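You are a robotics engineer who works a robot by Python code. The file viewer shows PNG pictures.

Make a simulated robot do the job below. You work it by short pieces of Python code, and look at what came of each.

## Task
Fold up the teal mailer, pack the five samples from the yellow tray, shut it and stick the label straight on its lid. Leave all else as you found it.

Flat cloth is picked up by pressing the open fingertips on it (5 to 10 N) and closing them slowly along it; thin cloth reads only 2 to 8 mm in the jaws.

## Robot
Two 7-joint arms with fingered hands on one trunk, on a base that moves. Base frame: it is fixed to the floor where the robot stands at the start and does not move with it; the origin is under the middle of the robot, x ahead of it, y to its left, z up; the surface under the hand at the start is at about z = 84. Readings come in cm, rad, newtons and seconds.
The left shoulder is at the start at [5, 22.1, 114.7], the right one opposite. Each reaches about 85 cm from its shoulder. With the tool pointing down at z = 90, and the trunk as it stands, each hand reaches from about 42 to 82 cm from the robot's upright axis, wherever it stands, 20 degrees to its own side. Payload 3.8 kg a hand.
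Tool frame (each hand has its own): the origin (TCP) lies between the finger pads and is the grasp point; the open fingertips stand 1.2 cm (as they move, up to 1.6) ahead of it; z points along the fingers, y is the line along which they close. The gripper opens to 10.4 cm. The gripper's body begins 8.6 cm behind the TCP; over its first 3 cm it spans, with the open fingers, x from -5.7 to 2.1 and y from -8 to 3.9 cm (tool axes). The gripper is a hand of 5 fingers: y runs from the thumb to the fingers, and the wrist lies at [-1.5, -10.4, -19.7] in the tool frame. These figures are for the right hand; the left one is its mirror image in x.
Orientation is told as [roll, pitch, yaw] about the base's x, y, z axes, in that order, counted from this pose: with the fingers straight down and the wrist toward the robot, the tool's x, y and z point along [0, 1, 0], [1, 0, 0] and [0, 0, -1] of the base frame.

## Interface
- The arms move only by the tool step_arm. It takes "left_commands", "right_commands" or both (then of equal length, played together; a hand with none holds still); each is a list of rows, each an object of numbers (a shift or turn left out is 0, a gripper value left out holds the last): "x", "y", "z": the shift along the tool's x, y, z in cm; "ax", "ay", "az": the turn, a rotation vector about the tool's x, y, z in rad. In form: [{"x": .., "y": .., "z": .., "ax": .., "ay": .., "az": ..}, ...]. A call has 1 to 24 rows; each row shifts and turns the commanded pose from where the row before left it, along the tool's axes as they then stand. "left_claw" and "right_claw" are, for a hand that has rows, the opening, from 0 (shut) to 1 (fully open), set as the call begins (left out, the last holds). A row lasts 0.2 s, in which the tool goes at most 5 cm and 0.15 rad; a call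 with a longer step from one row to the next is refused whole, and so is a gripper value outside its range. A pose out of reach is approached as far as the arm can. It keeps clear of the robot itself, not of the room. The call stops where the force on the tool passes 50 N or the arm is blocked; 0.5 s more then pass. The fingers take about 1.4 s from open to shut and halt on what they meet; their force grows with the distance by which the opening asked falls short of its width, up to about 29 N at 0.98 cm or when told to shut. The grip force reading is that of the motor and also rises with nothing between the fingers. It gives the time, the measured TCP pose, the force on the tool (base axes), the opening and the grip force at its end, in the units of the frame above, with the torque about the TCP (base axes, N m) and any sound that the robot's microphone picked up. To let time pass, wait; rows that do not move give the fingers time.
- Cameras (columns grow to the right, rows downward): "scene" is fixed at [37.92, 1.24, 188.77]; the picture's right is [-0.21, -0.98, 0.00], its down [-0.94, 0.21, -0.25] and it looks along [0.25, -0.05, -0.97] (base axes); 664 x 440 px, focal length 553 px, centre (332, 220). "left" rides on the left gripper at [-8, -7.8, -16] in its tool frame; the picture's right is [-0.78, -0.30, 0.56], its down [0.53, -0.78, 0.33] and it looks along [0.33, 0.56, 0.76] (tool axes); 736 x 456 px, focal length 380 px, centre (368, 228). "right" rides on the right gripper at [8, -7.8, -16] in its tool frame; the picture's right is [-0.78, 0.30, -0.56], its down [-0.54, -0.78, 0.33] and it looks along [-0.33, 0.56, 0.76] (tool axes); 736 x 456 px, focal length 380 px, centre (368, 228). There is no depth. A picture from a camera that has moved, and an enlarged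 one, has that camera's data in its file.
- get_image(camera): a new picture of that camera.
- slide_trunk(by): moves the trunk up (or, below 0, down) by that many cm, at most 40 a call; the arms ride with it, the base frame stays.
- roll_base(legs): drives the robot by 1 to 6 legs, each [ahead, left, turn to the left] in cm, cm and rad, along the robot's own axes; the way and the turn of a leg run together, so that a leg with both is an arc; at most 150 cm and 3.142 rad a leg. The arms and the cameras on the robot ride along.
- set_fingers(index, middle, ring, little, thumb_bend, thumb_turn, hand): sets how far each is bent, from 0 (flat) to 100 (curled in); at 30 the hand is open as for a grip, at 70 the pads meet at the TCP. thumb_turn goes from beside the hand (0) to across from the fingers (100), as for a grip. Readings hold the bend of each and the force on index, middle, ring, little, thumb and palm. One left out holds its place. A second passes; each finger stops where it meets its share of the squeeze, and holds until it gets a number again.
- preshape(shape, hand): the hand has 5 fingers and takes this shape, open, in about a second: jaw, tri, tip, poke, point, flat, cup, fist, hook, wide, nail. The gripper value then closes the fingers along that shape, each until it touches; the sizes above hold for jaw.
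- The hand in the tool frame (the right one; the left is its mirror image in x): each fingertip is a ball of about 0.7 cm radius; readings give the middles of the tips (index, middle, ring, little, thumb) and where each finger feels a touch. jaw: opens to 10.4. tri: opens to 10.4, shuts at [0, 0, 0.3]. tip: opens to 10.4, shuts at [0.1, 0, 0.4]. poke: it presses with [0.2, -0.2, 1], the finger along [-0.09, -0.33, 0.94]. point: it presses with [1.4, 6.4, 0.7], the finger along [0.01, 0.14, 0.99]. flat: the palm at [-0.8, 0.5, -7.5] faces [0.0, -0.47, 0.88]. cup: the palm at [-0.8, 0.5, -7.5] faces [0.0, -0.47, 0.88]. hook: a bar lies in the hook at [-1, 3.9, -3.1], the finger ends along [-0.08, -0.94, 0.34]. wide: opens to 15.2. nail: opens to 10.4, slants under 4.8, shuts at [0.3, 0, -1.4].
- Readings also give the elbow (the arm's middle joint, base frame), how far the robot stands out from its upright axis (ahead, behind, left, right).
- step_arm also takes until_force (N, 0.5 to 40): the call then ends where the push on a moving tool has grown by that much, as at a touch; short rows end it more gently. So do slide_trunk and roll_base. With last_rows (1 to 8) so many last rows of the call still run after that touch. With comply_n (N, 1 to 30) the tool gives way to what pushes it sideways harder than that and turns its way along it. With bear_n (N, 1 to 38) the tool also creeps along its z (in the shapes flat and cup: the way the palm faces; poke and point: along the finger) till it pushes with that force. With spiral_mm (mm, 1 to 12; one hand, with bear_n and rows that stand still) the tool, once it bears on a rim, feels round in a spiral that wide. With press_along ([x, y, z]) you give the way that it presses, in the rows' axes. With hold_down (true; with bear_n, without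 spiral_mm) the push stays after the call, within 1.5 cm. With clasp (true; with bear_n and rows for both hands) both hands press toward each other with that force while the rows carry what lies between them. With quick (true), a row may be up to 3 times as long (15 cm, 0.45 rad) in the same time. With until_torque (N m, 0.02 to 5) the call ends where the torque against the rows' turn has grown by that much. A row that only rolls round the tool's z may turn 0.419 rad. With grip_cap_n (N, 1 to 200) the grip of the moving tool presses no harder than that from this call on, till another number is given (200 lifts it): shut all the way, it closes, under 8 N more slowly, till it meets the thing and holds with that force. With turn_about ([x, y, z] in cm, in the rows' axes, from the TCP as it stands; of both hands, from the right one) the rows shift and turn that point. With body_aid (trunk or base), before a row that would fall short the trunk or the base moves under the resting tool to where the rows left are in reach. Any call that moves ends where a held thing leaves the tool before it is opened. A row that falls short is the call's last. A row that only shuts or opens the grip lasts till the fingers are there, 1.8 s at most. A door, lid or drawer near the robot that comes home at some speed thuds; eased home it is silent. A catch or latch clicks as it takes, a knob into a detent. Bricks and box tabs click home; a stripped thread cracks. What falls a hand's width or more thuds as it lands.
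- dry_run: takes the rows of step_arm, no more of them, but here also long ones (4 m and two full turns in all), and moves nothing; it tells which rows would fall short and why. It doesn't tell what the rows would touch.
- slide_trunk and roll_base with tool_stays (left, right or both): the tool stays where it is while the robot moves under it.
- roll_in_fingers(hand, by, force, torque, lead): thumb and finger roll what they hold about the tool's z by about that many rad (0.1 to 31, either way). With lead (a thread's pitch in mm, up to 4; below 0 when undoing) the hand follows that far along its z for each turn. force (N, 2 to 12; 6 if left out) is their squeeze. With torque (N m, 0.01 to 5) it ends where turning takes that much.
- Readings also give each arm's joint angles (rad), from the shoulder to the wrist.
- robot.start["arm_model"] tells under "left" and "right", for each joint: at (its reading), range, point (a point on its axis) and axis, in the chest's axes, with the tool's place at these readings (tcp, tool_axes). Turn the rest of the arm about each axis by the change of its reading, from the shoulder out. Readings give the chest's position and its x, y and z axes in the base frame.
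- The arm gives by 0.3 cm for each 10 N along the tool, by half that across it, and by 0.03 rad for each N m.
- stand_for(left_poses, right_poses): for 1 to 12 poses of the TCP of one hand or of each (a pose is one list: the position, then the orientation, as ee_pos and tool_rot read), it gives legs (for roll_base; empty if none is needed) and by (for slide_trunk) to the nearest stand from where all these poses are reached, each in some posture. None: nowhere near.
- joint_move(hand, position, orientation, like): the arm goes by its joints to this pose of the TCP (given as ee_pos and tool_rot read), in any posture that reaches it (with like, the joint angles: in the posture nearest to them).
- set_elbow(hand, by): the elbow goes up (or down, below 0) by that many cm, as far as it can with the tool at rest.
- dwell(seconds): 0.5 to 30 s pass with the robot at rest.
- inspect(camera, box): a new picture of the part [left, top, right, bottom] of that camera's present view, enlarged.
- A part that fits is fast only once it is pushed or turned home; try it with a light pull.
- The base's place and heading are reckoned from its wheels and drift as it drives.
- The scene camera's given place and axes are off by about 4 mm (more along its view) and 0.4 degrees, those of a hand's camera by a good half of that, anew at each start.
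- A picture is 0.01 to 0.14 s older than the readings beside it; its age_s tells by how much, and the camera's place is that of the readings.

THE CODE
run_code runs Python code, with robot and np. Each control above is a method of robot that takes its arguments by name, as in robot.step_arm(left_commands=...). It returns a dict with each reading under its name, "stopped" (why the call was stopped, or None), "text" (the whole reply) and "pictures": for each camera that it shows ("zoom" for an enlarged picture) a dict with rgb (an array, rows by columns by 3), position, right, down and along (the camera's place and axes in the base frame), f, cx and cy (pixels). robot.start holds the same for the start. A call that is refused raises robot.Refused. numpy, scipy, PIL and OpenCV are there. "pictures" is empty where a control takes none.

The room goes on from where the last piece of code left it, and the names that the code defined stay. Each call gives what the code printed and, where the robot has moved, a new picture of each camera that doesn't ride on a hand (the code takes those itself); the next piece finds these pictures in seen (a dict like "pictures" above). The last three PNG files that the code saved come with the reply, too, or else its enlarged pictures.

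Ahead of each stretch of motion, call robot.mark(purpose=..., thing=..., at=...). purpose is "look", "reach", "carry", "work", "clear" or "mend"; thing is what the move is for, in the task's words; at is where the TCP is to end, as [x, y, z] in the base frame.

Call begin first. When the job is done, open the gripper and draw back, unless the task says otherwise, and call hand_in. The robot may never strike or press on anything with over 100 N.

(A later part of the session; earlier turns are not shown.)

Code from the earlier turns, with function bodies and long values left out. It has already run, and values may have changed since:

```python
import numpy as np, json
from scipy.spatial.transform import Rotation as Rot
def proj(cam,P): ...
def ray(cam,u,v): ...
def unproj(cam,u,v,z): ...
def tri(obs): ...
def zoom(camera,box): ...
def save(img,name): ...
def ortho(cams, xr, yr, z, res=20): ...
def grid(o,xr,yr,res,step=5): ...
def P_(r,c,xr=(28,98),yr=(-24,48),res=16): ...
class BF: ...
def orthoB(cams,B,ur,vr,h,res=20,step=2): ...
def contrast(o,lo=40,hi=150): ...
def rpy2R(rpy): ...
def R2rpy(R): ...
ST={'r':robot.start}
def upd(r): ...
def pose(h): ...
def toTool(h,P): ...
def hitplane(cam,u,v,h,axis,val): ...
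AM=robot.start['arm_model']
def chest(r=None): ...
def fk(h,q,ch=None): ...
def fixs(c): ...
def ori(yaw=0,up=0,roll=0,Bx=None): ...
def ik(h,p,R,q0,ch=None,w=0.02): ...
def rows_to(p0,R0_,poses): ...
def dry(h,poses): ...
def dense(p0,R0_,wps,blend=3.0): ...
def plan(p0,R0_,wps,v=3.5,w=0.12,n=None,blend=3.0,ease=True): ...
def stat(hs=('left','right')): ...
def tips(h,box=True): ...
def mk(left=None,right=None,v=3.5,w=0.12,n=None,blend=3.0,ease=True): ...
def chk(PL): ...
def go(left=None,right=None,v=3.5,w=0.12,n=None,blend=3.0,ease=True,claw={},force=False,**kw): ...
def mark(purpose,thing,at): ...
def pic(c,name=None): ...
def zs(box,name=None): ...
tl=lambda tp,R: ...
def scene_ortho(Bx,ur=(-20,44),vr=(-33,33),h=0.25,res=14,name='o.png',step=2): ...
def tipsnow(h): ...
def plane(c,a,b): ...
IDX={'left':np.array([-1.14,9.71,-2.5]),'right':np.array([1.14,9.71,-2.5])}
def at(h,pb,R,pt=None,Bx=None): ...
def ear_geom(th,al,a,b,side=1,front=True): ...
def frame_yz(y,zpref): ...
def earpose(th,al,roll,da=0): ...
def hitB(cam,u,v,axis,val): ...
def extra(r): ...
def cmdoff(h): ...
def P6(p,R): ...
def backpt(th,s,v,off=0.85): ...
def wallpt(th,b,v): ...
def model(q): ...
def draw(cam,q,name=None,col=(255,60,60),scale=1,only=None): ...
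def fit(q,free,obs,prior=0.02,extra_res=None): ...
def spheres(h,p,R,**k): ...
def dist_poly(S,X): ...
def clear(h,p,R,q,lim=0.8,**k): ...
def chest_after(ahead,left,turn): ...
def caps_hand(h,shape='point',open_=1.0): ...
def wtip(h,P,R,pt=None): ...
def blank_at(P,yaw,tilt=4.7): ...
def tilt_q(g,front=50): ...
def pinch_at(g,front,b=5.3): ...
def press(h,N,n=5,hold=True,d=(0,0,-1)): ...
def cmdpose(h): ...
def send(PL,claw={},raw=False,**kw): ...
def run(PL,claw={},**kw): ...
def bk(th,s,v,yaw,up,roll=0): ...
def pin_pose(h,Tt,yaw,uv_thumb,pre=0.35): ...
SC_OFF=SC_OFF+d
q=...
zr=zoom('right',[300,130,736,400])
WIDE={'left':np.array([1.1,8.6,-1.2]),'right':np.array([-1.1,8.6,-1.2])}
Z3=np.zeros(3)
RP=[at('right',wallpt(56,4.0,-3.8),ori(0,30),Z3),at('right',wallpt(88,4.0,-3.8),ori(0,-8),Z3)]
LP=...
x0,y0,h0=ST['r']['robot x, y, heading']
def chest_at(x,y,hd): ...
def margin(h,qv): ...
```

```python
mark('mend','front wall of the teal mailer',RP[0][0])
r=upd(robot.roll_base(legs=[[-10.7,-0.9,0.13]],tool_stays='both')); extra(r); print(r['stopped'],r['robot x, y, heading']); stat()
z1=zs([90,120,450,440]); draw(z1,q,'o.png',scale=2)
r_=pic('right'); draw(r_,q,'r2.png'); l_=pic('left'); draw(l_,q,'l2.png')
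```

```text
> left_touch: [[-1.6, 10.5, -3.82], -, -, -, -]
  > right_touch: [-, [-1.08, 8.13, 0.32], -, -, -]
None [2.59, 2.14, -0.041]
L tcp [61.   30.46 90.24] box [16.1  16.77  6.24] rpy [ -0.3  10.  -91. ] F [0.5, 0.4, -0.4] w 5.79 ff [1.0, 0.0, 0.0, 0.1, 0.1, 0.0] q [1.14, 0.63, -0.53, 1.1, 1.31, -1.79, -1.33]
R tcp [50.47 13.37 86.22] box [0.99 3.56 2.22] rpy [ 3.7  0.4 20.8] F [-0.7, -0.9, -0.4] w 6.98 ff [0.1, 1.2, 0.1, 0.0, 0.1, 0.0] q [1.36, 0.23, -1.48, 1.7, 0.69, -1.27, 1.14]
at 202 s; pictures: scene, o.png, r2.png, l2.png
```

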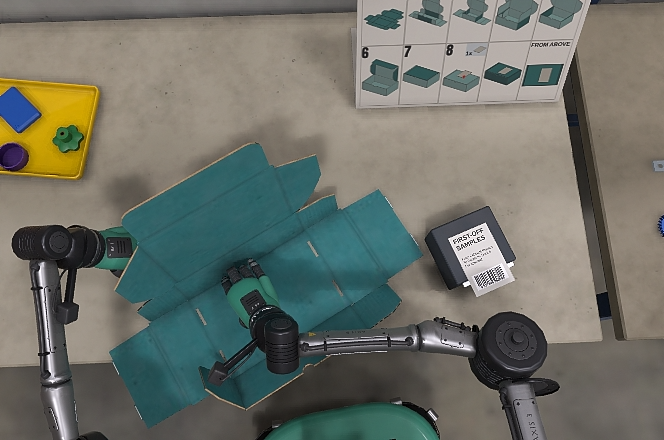

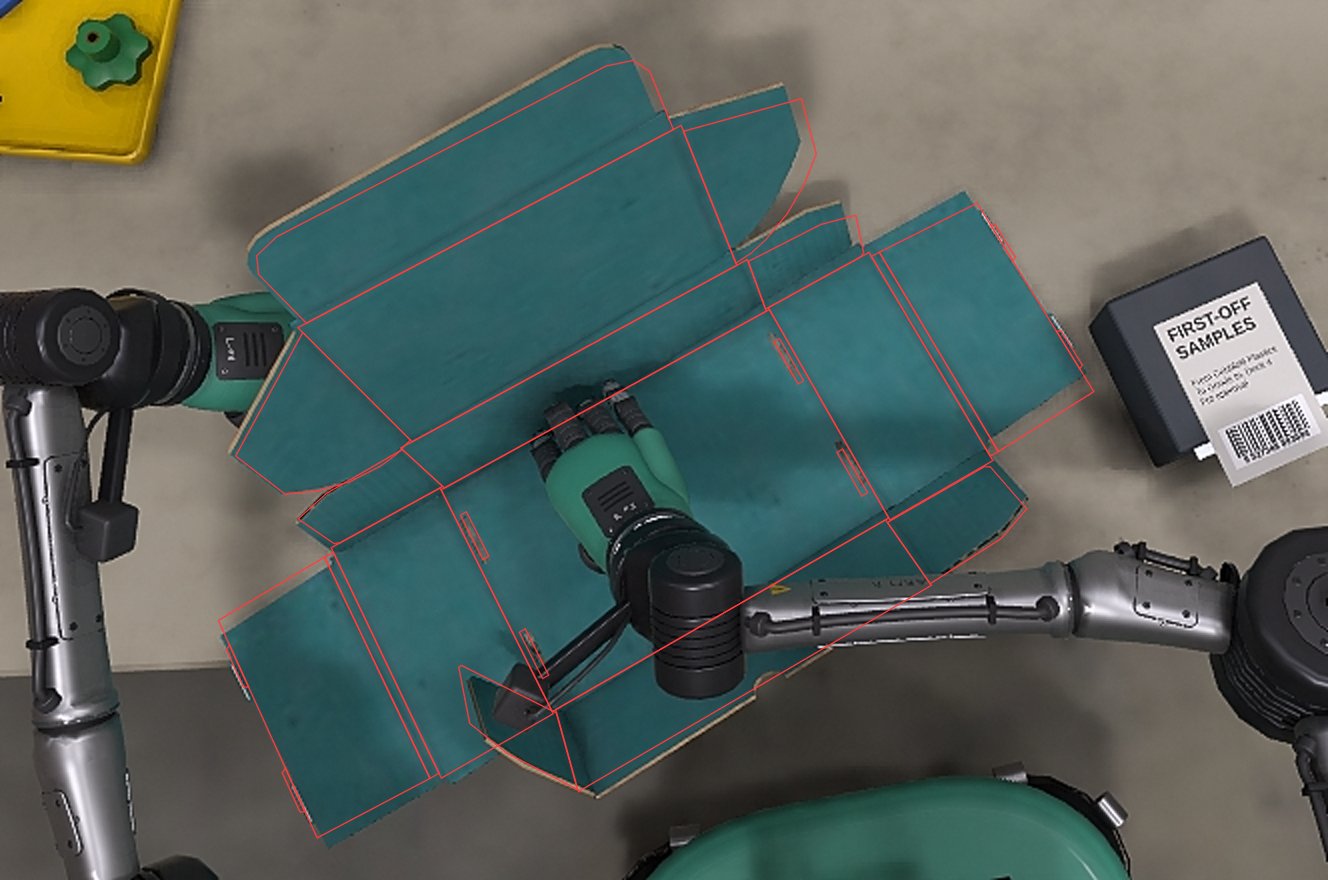

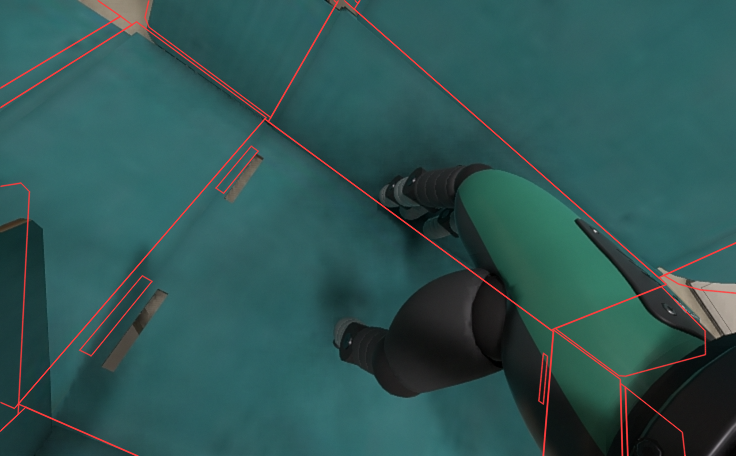

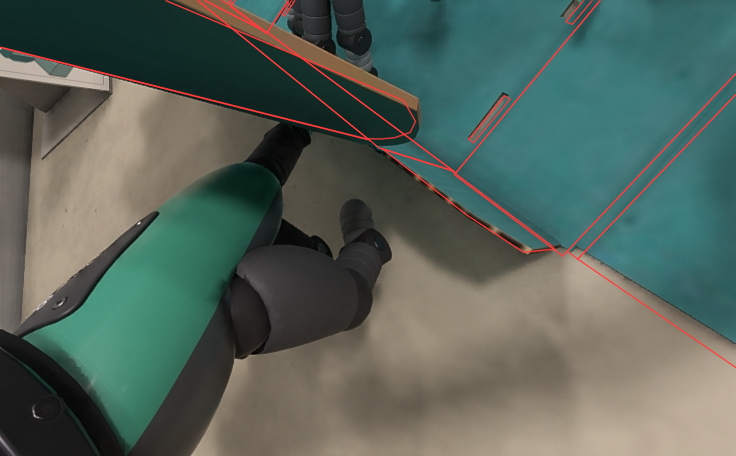

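```python
obs=[(z1,'inL',1,164,424),(z1,'inL',2,111,316.5),(z1,'inR',1,543.5,189),(z1,'inR',2,483,95.5),(z1,'dR',5,400.5,70.5),(z1,'dR',6,392.5,42.5),(z1,'lid',2,332.5,55.5),(z1,'front',1,299,398.5)]
qs=fit(q,['x','y','yaw','back','lid','dR','front'],obs)
ob2=[(r_,'slotfL',1,160,289),(r_,'slotfL',0,168,292),(r_,'slotfL',3,112,371),(r_,'slotfL',2,103,367),(r_,'slotbL',0,232,203),(r_,'slotbL',1,226,198),(r_,'slotbL',2,257,154),(r_,'slotbL',3,263,157)]
qr=fit(qs,['x','y'],ob2)
ob3=[(l_,'slotbL',1,509,96),(l_,'slotbL',0,503,92),(l_,'slotbL',3,468,138),(l_,'slotbL',2,474,142)]
ql_=fit(qs,['x','y'],ob3)
draw(r_,qr,'r2.png',scale=2); draw(l_,ql_,'l2.png',scale=2)
```

```text
{'x': 50.73, 'y': 9.62, 'yaw': 19.15, 'back': 71.83, 'lid': 2.27, 'dR': 2.04, 'front': 41.87} res cm [0.05 0.03 0.2  0.06 0.03 0.   0.05 0.19]
{'x': 51.06, 'y': 9.06} res cm [0.1  0.09 0.03 0.09 0.07 0.03 0.06 0.11]
{'x': 50.97, 'y': 9.49} res cm [0.02 0.09 0.04 0.08]
at 202 s; pictures: r2.png, l2.png
```

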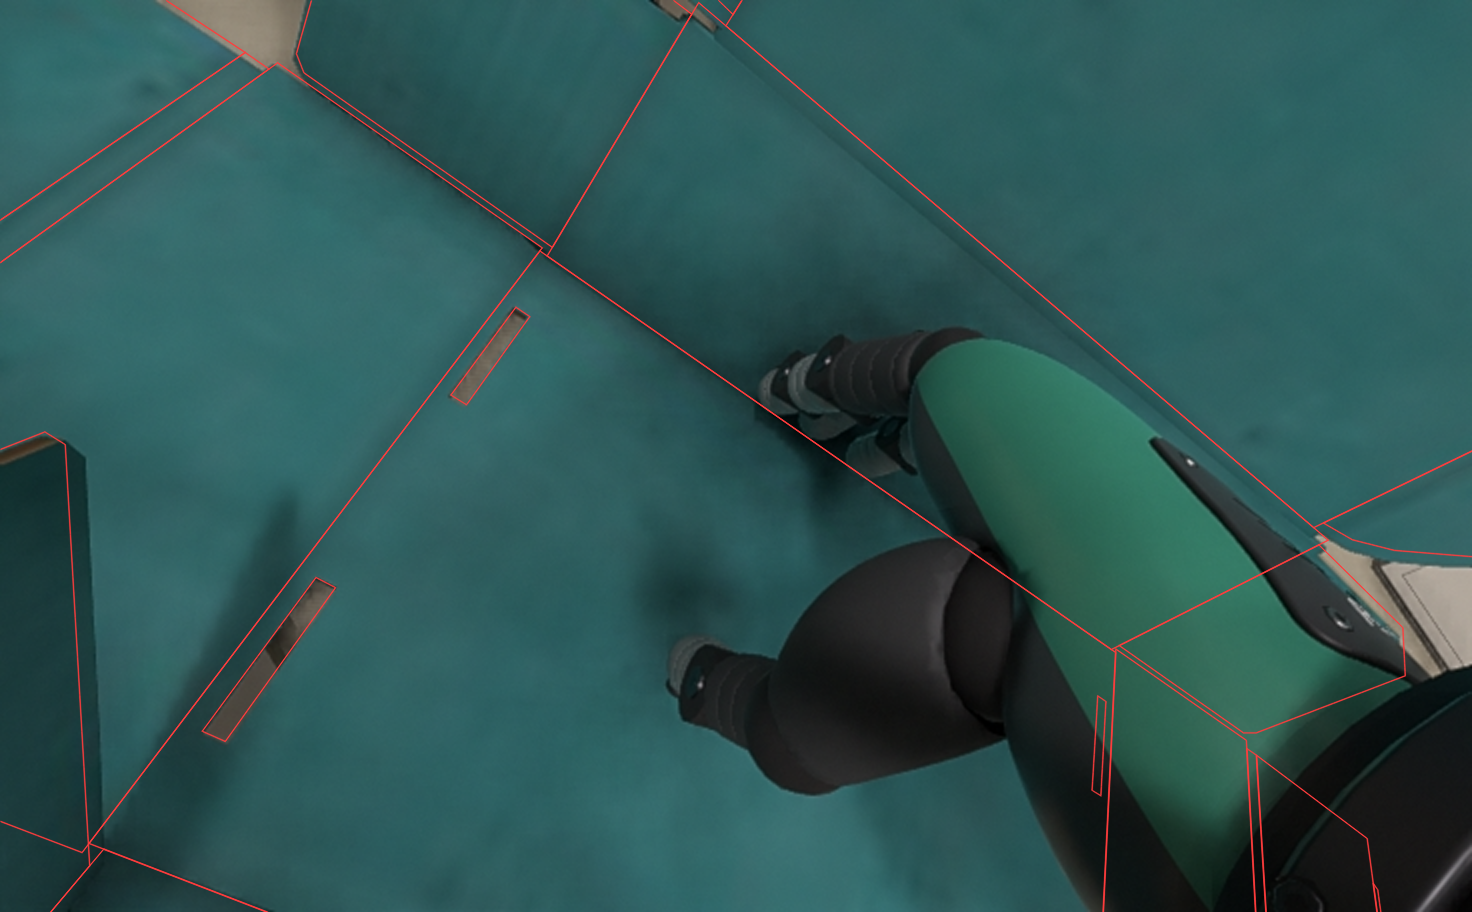

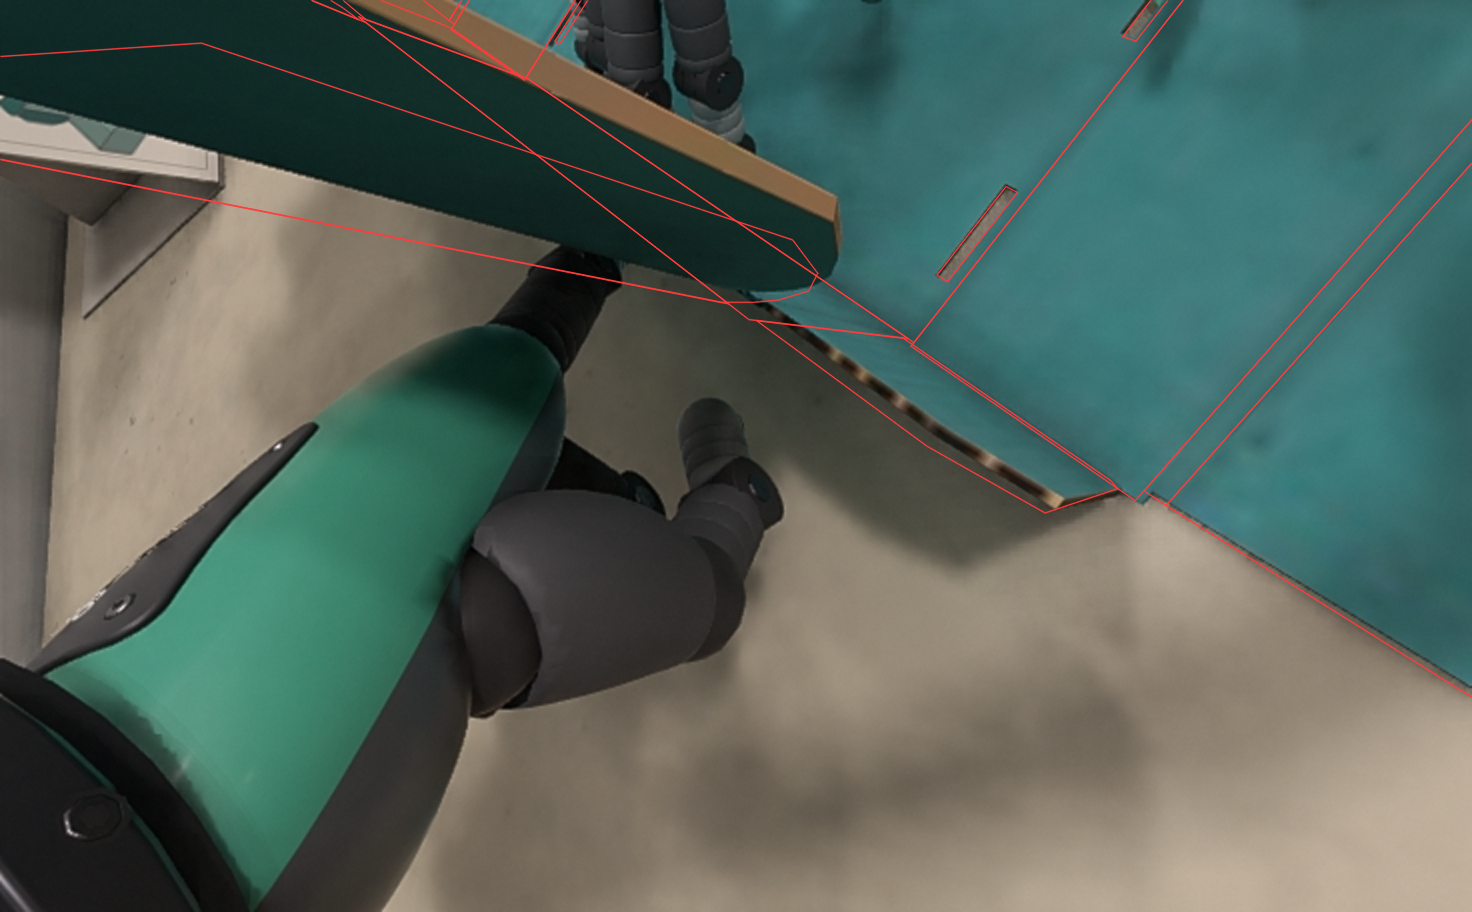

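```python
SC_OFF=SC_OFF+np.array([0.28,-0.33,0])
z1=zs([90,120,450,440])
obs=[(z1,)+o[1:] for o in obs]
qs.update(x=51.0,y=9.3)
q=fit(qs,['back','lid','dR','front','efL'],obs+[(l_,'ebL',3,531,251.5),(r_,'back',2,661,270),(r_,'efL',2,33,222),(r_,'efL',1,42.5,228)])
B=BF([q['x'],q['y']],np.radians(q['yaw']))
def pathclear(h,PL,q,lim=0.5,**k):
    for i,(p,R) in enumerate(PL[h]):
        c_=clear(h,p,R,q,lim,**k)
        if c_: print(i,B.b(p).round(1),c_)
Rg=ori(0,30); pg=B.w(wallpt(53,4.1,-3.8))
W=[(B.w([-5,0,10.5]),ori(0,12)),(pg-6.8*Rg[:,2],Rg),(pg,Rg)]
PL=mk(right=W,v=3.2,blend=4); print(len(PL['right']),chk(PL)); pathclear('right',PL,q,shape='jaw',open_=0.6)
```

```text
{'back': 73.48, 'lid': -0.17, 'dR': 1.23, 'front': 40.0, 'efL': 70.71} res cm [0.03 0.05 0.19 0.06 0.04 0.03 0.06 0.32 0.42 0.21 0.1  0.11]
DRY: right hand would fall short: row 7, 8 (row 7: joint 4 at its end (1 is at the shoulder); short by 0.8 cm and 0.035 rad; another posture of the arm reaches the last pose; with body_aid the robot looks for a place from which the rows are in reach)
10 False
8 [-11.6  -3.8   4.7] {'thumb-front': 0.3}
9 [-10.9  -3.8   3.5] {'thumb-front': 0.2}
at 202 s; pictures: scene, 583_zoom.png
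```

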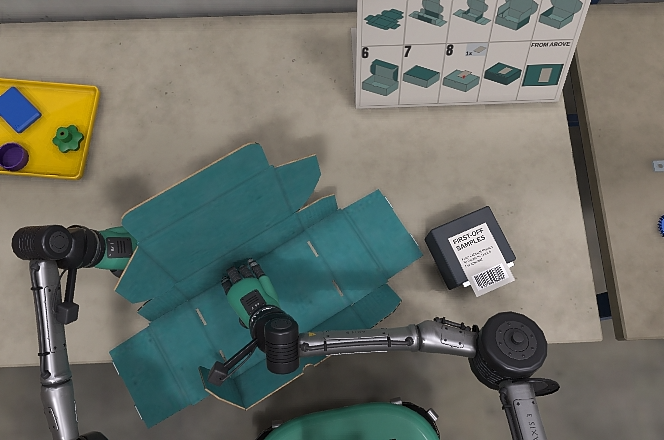

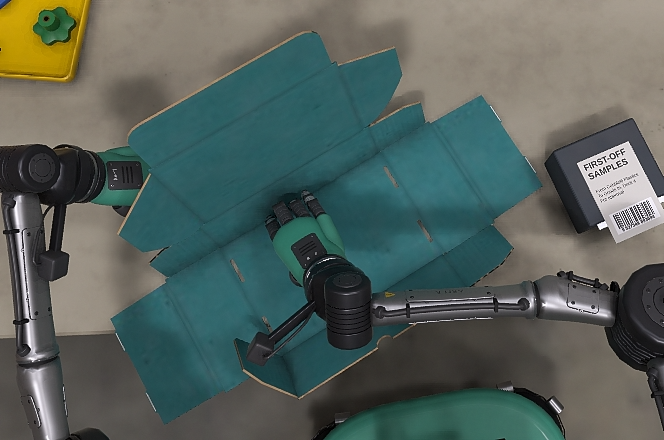

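```python
q.update(front=44,efL=68,back=74,lid=-0.5)
Rg=ori(0,25); pg=B.w(wallpt(46,4.4,-3.8))
W=[(B.w([-5,0,10]),ori(0,6)),(B.w([-13.0,-3.8,8.6]),ori(0,16)),(pg,Rg)]
PL=mk(right=W,v=3.2,blend=3.5); ok=chk(PL); print(len(PL['right']),ok); pathclear('right',PL,q,shape='jaw',open_=0.7)
if ok:
    mark('reach','front wall of the teal mailer',pg)
    r=send(PL,claw={'right':0.7}); stat(['right'])
    z1=zs([90,120,450,440]); draw(z1,q,'o.png',scale=2); r_=pic('right'); draw(r_,q,'r2.png')
```

```text
9 True
right n 9 err [-0.06 -0.12 -0.13] 0.004
R tcp [41.36  1.83 87.24] box [-11.56  -3.89   3.24] rpy [ -0.1 -24.9  19.1] F [0.9, 0.4, 0.0] w 7.27 ff [0.0, 0.0, 0.0, 0.0, 0.1, 0.1] q [1.23, 0.73, -1.73, 2.43, -0.11, -1.38, 1.5]
at 204 s; pictures: scene, o.png, r2.png
```

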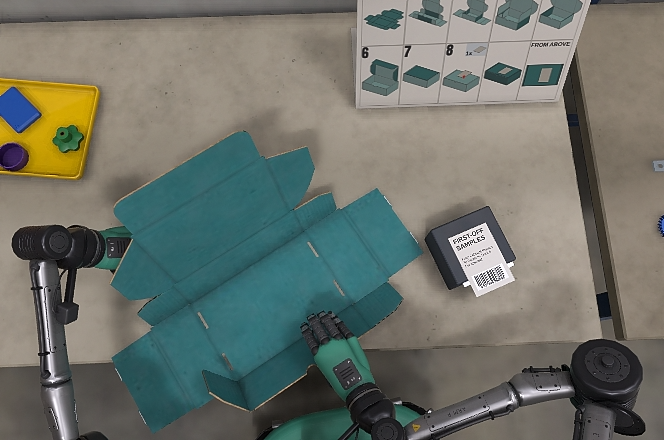

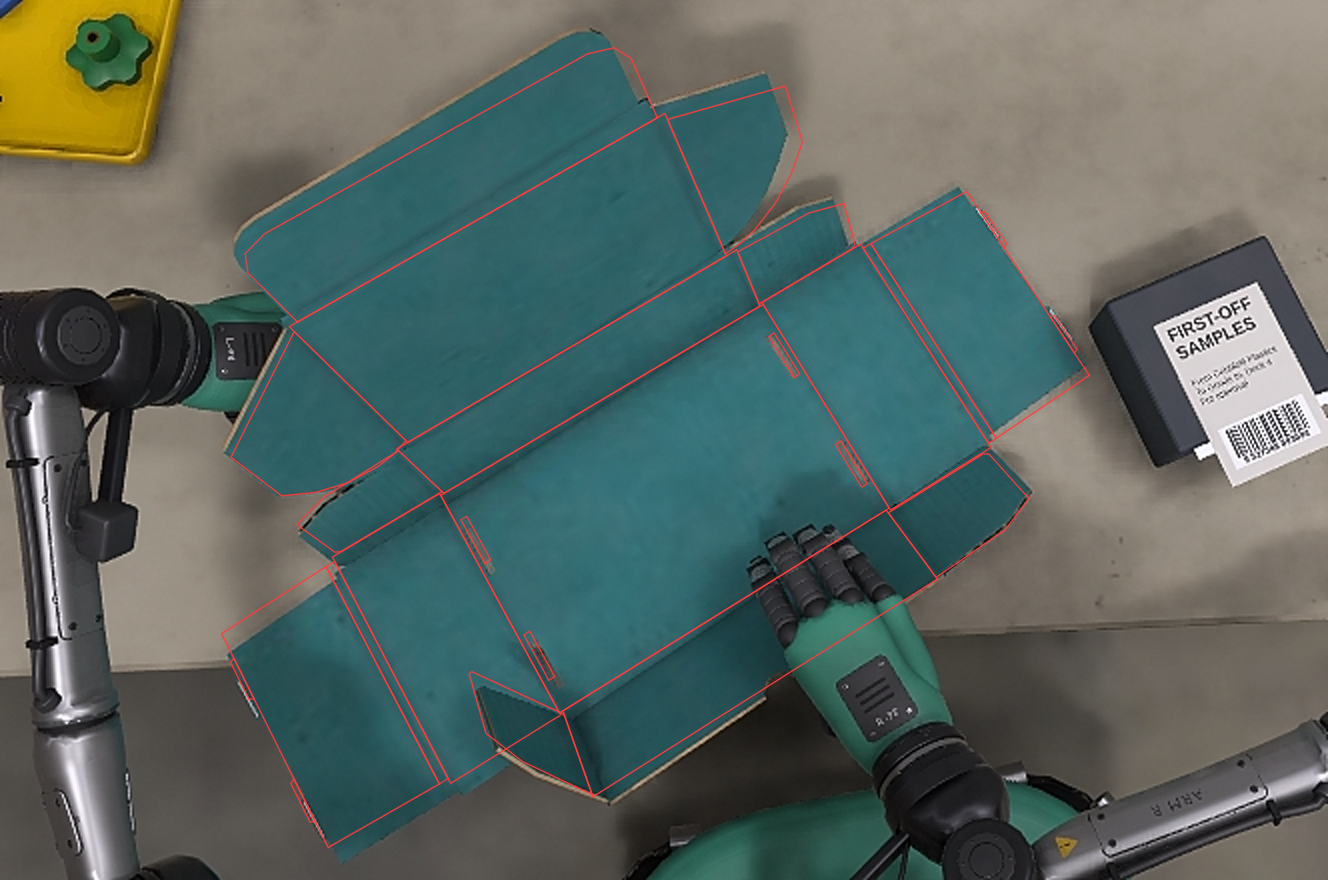

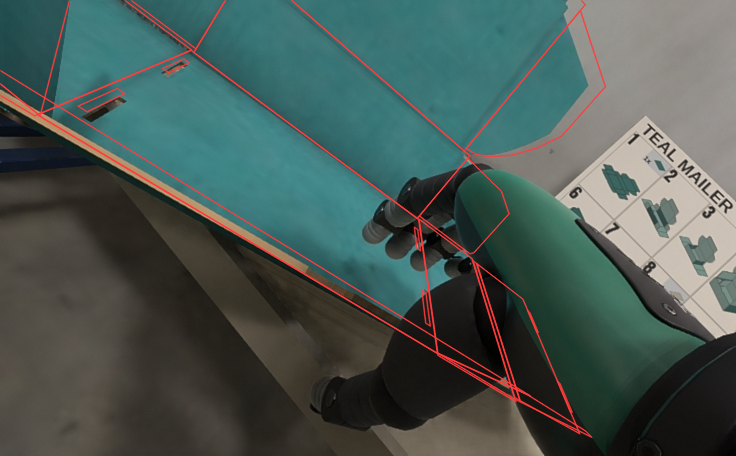

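```python
obs=[(z1,'inL',1,170.5,431),(z1,'inL',2,113.5,329),(z1,'inR',1,542.5,185.5),(z1,'inR',2,479.5,93.5),(z1,'dR',5,393.5,66),(z1,'dR',6,383,36),(z1,'lid',2,323,50),(z1,'front',1,305,400),(z1,'ebR',3,416.5,99.5),(z1,'efR',3,515,247),(z1,'efL',3,239,344)]
q=fit(q,['x','y','yaw','back','lid','dR','front','efL'],obs)
draw(z1,q,'o.png',scale=2); draw(r_,q,'r2.png'); l_=pic('left'); draw(l_,q,'l2.png'); stat(['left'])
```

```text
{'x': 50.42, 'y': 9.15, 'yaw': 20.71, 'back': 66.54, 'lid': 4.07, 'dR': 1.39, 'front': 55.81, 'efL': 76.14} res cm [0.27 0.28 0.32 0.29 0.04 0.05 0.05 1.18 0.06 0.77 1.01]
L tcp [60.99 30.45 90.26] box [16.38 16.7   6.26] rpy [ -0.3  10.  -91.2] F [-0.6, -0.2, -0.1] w 5.03 ff [0.3, 0.0, 0.0, 0.0, 0.0, 0.0] q [1.14, 0.63, -0.53, 1.1, 1.31, -1.79, -1.33]
at 204 s; pictures: o.png, r2.png, l2.png
```

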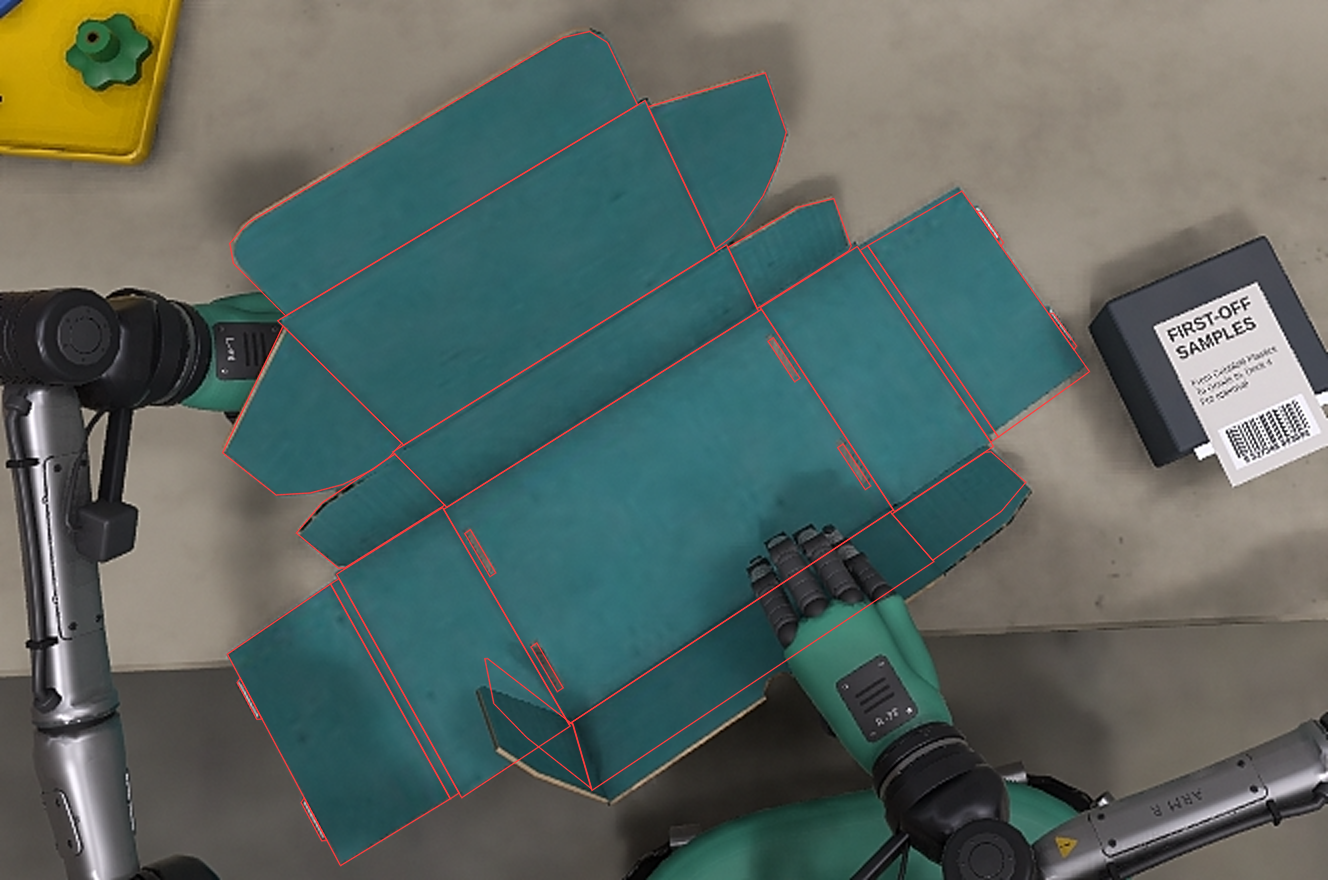

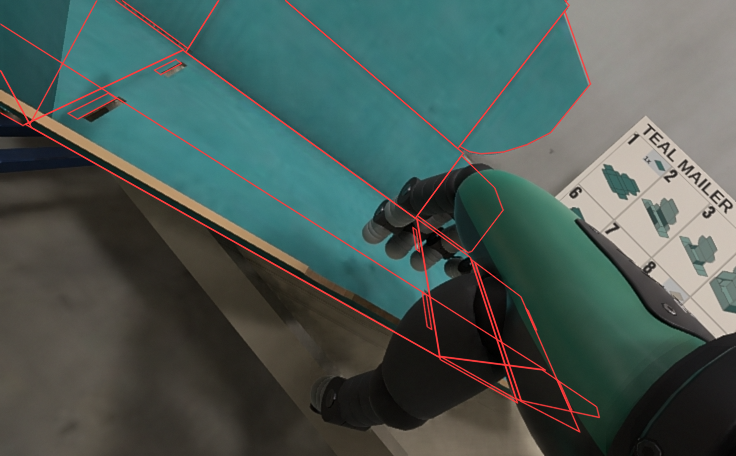

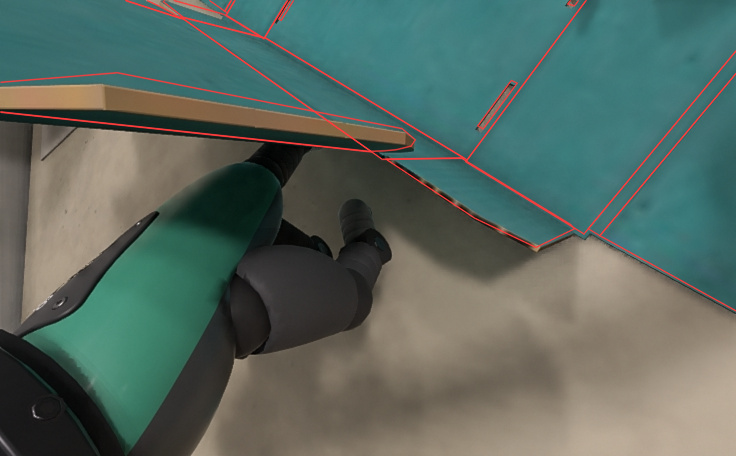

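```python
obs=[(z1,'inL',1,170.5,431),(z1,'inL',2,113.5,329),(z1,'inR',1,542.5,185.5),(z1,'inR',2,479.5,93.5),(z1,'dR',5,393.5,66),(z1,'dR',6,383,36),(z1,'lid',2,323,50),(z1,'front',1,305,400),(z1,'ebR',3,416.5,99.5),(z1,'efR',3,515,246),(z1,'efL',3,248.5,375),(z1,'efL',2,239,345),(z1,'dL',5,112,226),(l_,'ebL',3,537,249),(l_,'dL',5,413,140),(l_,'dL',6,104,100),(r_,'dR',5,588,85)]
q=fit(q,['x','y','yaw','back','lid','dR','dL','front','efL','efR'],obs)
draw(z1,q,'o.png',scale=2); draw(r_,q,'r2.png');  draw(l_,q,'l2.png')
```

```text
{'x': 51.01, 'y': 9.35, 'yaw': 21.32, 'back': 74.97, 'lid': -13.98, 'dR': 36.3, 'dL': 25.53, 'front': 40.21, 'efL': 66.79, 'efR': -2.27} res cm [0.11 0.54 0.79 0.43 2.31 1.72 1.31 0.22 0.05 0.05 0.07 0.17 2.53 0.48
 0.74 1.67 3.76]
at 204 s; pictures: o.png, r2.png, l2.png
```

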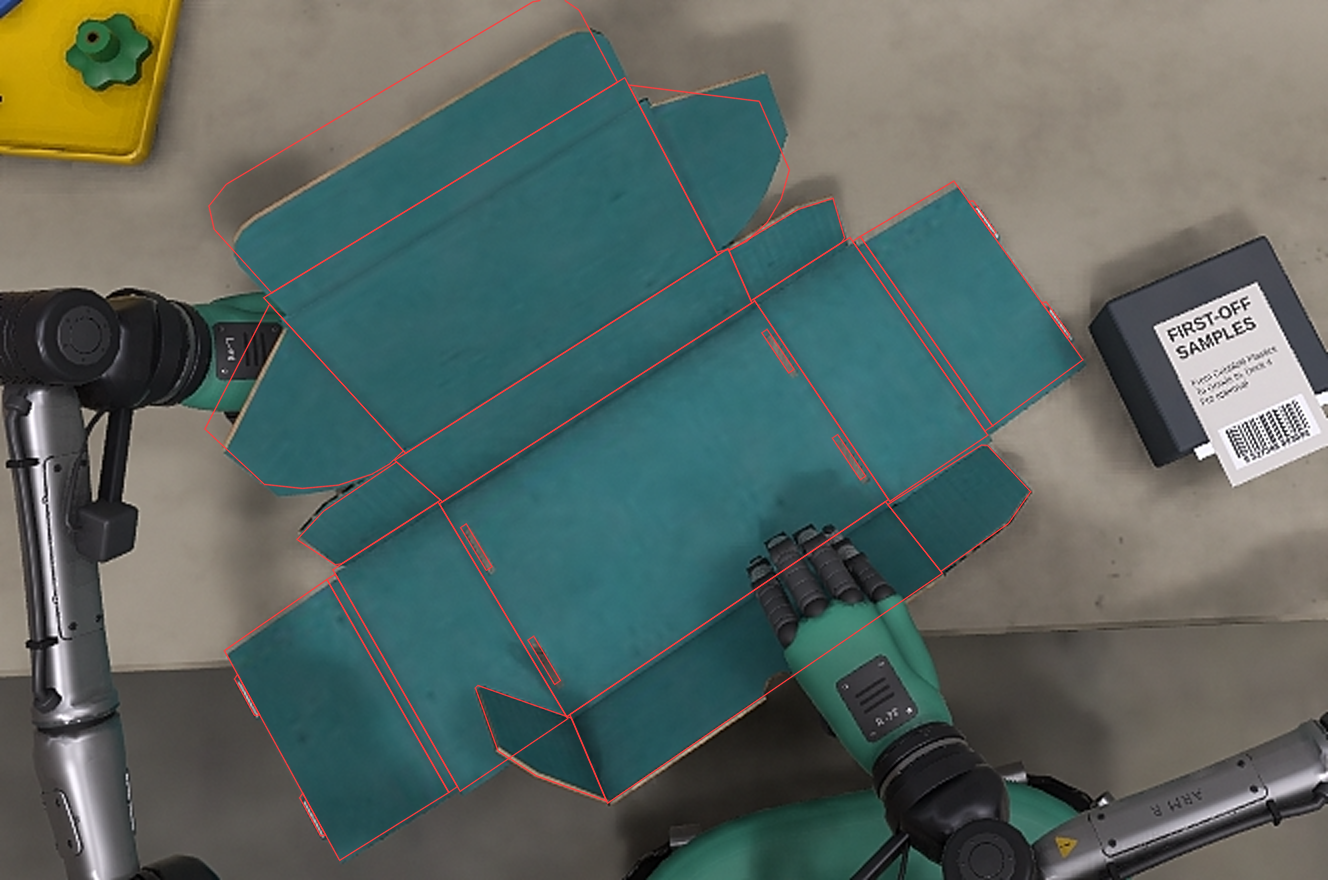

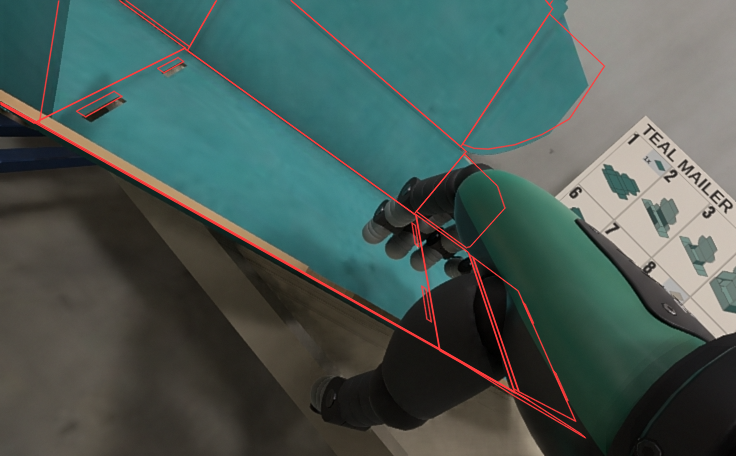

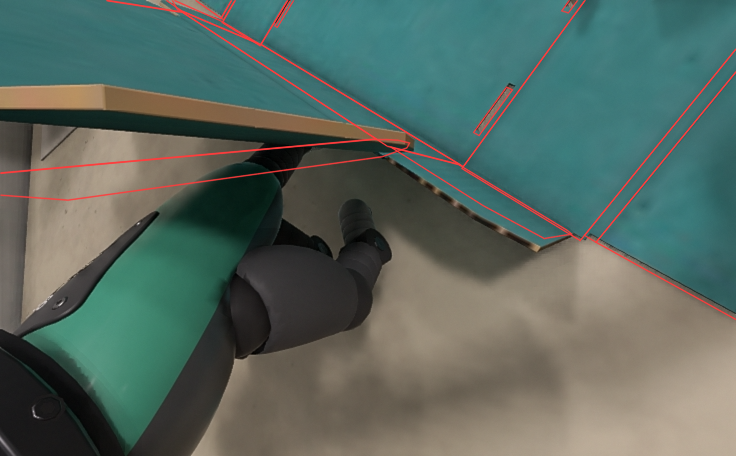

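```python
obs=[(z1,'inL',1,170.5,431),(z1,'inL',2,113.5,329),(z1,'inR',1,542.5,185.5),(z1,'inR',2,479.5,93.5),(z1,'dR',5,393.5,66),(z1,'dR',6,383,36),(z1,'lid',2,323,50),(z1,'front',1,305,400),(z1,'ebR',3,416.5,99.5),(z1,'efR',3,515,246),(z1,'efL',3,248.5,375),(z1,'efL',2,239,345),(l_,'ebL',3,537,249)]
q.update(back=70,lid=0,dR=0,dL=27)
q=fit(q,['x','y','yaw','back','lid','front','efL'],obs)
draw(z1,q,'o.png',scale=2); draw(r_,q,'r2.png');  draw(l_,q,'l2.png')
```

```text
{'x': 50.62, 'y': 9.17, 'yaw': 21.06, 'back': 68.58, 'lid': 2.8, 'front': 43.53, 'efL': 66.34} res cm [0.18 0.31 0.32 0.01 0.13 0.09 0.16 0.33 0.14 0.23 0.09 0.13 0.2 ]
at 204 s; pictures: o.png, r2.png, l2.png
```

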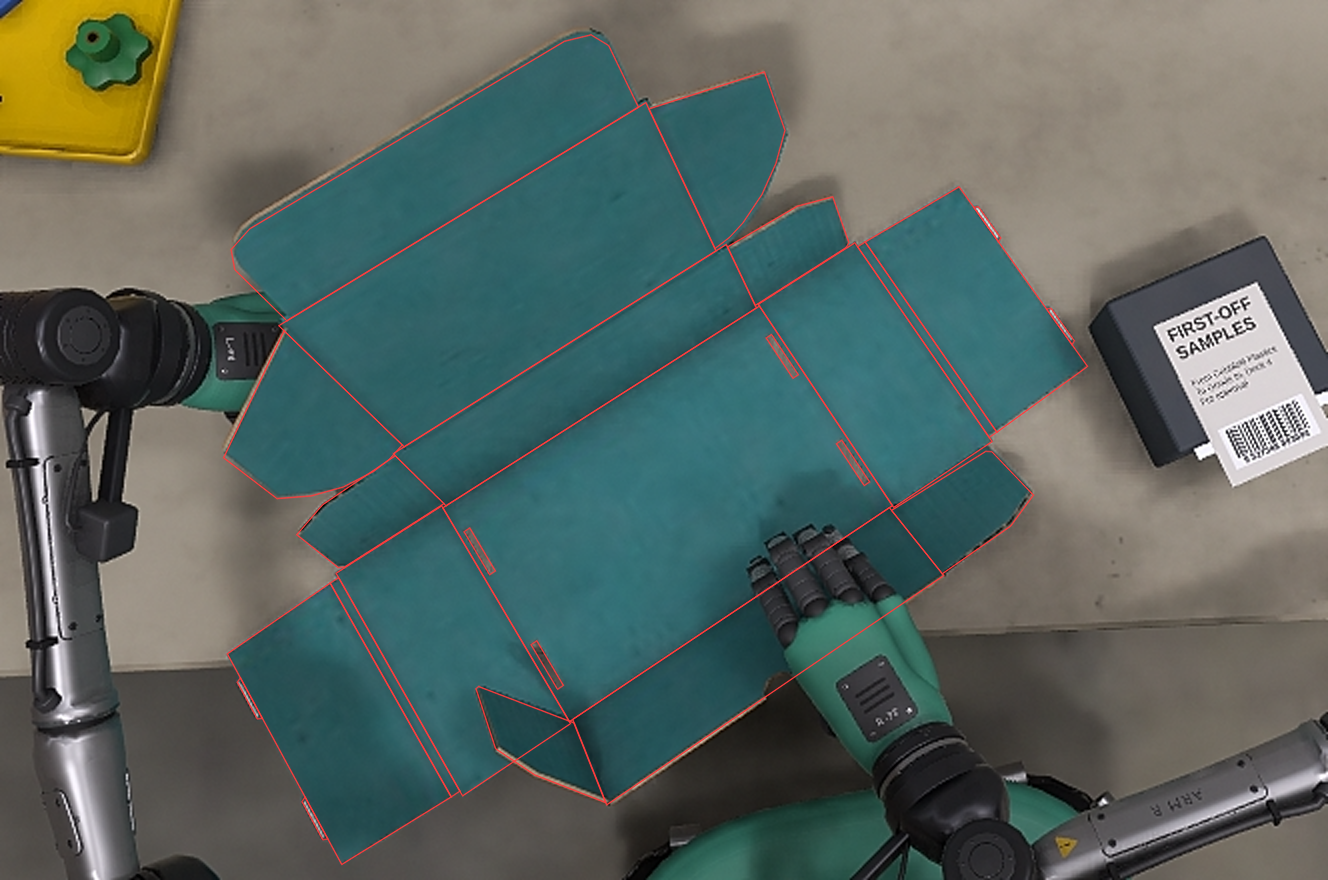

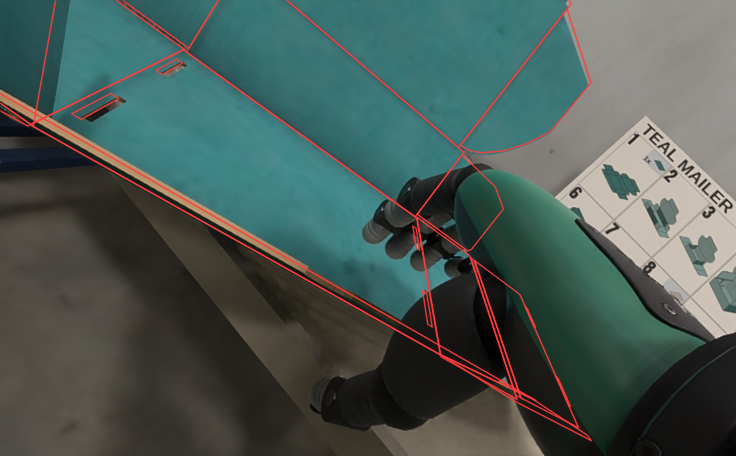

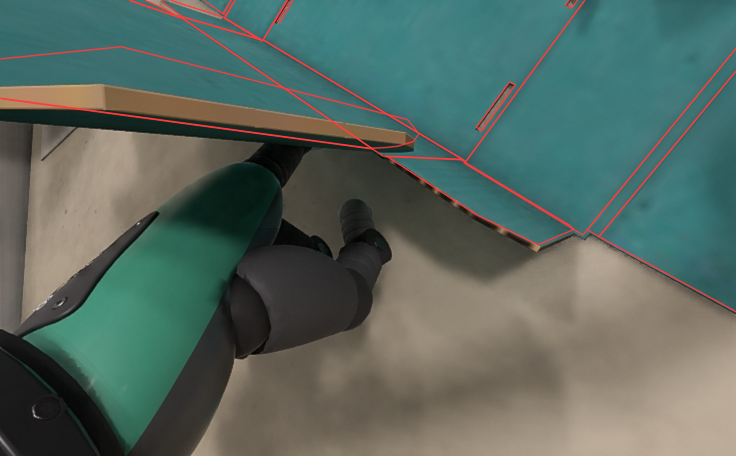

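```python
B=BF([q['x'],q['y']],np.radians(q['yaw']))
TJ={'right':np.array([[0.63,5.75,0.32],[-1.08,5.89,0.4],[-2.78,5.98,-0.01],[-4.29,5.67,-1.9],[0.07,-5.91,0.13]])}
TJ['left']=TJ['right']*[-1,1,1]
pp,Rp=pin_pose('right',TJ['right'],20,(-6,-27.6),pre=0.15)
print(B.b(pp).round(1),B.b(TJ['right']@Rp.T+pp).round(1))
W=[(B.w([-13.0,-4.5,8.8]),ori(0,16)),(B.w([-8,-16,11]),ori(8,5)),(pp+[0,0,5],Rp),(pp+[0,0,0.2],Rp)]
PR=mk(right=W,v=4,blend=3); print(len(PR['right']),chk(PR)); pathclear('right',PR,q,shape='jaw',open_=1.0)
# lid sweep against right hand, and left hand keyframes
IDX['left']=np.array([-0.6,9.4,-2.3])
for th in (68,90,110,130,145,155,160):
    qq=dict(q,back=th,lid=0)
    kw={68:(-110,-10,0),90:(-105,-10,0),110:(-100,-10,0),130:(-97,-12,0),145:(-95,-15,0),155:(-95,-18,0),160:(-95,-18,0)}[th]
    p_,R_=bk(th,10.3,7,*kw)
    qv,e=ik('left',p_,R_,ST['r']['left_joint angles'])
    M=model(qq); S_=np.vstack([np.linspace(a,b,12) for a,b in zip(M['efL'],np.roll(M['efL'],-1,0))])
    print(th,'R',{k:v for k,v in clear('right',pp,Rp,qq,1.5,shape='jaw').items() if 'inR' not in k and 'table' not in k and 'spR' not in k},'L',clear('left',p_,R_,qq,0.8),round(e,2),round(margin('left',qv),2),'ear-dL',dist_poly(S_,M['dL']).min().round(1))
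```

```text
up,roll [1.1 5.6]
[ -0.4 -25.7   1.4] [[  4.8 -23.1   1.3]
 [  5.5 -24.6   1.1]
 [  6.1 -26.2   1.3]
 [  6.4 -27.9   3. ]
 [ -6.  -27.6   1.2]]
10 True
9 [ -0.4 -25.7   1.6] {'thumb-inR': 0.2, 'finger-inR': 0.2, 'finger-table': 0.5}
68 R {'finger-sR': 1.4} L {'index-lid': -0.7, 'palm-lid': 0.6, 'index-dL': -0.7, 'palm-dL': -0.3} 0.0 0.19 ear-dL 15.2
90 R {'finger-sR': 1.4} L {'index-lid': -0.7, 'index-dL': 0.6} 0.0 0.2 ear-dL 11.5
110 R {'finger-sR': 1.4} L {'index-lid': -0.6} 0.0 0.24 ear-dL 7.6
130 R {'finger-sR': 1.4} L {'index-lid': -0.4} 0.0 0.29 ear-dL 3.3
145 R {'finger-sR': 1.4} L {'index-lid': -0.2} 0.0 0.33 ear-dL 0.0
155 R {'finger-sR': 1.4} L {'index-lid': -0.1} 0.0 0.31 ear-dL 0.0
160 R {'finger-sR': 1.4} L {'index-lid': -0.1} 0.0 0.33 ear-dL 0.1
at 204 s; pictures: scene
```

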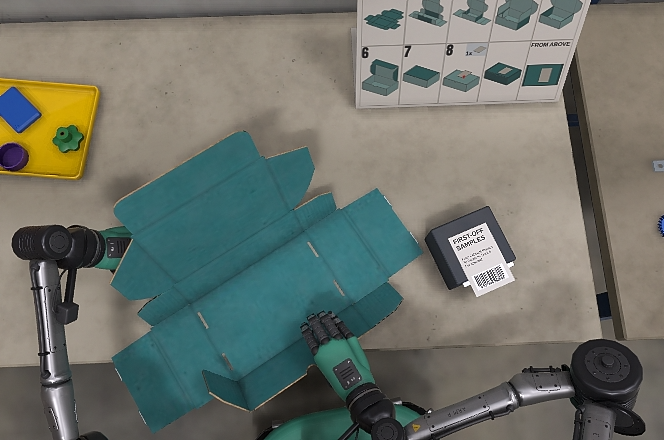

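```python
mark('reach','right side flap of the teal mailer',pp)
r=send(PR,claw={'right':1.0})
mark('work','hold the teal mailer down',pp)
r=press('right',26,n=6); stat(); print(tips('right').round(1))
z1=zs([90,120,450,440]); draw(z1,q,'o.png',scale=2); l_=pic('left'); draw(l_,q,'l2.png')
```

```text
right n 10 err [0.18 0.25 0.23] 0.003
  > left_mean force: [0.46, -0.12, -0.21]
  > right_mean force: [-2.24, -1.15, 16.12]
  > right_touch: [-, [-1.49, 6.0, 1.16], -, -, [-0.23, -6.52, 0.63]]
right n 6 err [ 0.15 -0.05 -0.61] 0.036
L tcp [60.81 30.44 90.4 ] box [17.15 16.19  6.4 ] rpy [ -0.1  10.  -91.1] F [1.2, 0.5, 0.8] w 5.1 ff [0.1, 0.0, 0.1, 0.0, 0.0, 0.0] q [1.14, 0.63, -0.53, 1.1, 1.31, -1.8, -1.32]
R tcp [ 59.78 -14.73  85.26] box [ -0.04 -25.59   1.26] rpy [ 4.8 -2.9 41.1] F [-5.0, -1.7, 26.4] w 9.47 ff [0.1, 17.3, 0.0, 0.0, 9.0, 0.0] q [1.39, 0.89, -1.44, 1.56, 1.54, -0.77, -0.13]
[[  5.2 -23.    1.4]
 [  5.7 -24.5   1. ]
 [  6.5 -26.2   1.3]
 [  6.8 -27.8   3. ]
 [ -5.8 -27.8   0.8]]
at 208 s; pictures: scene, o.png, l2.png
```

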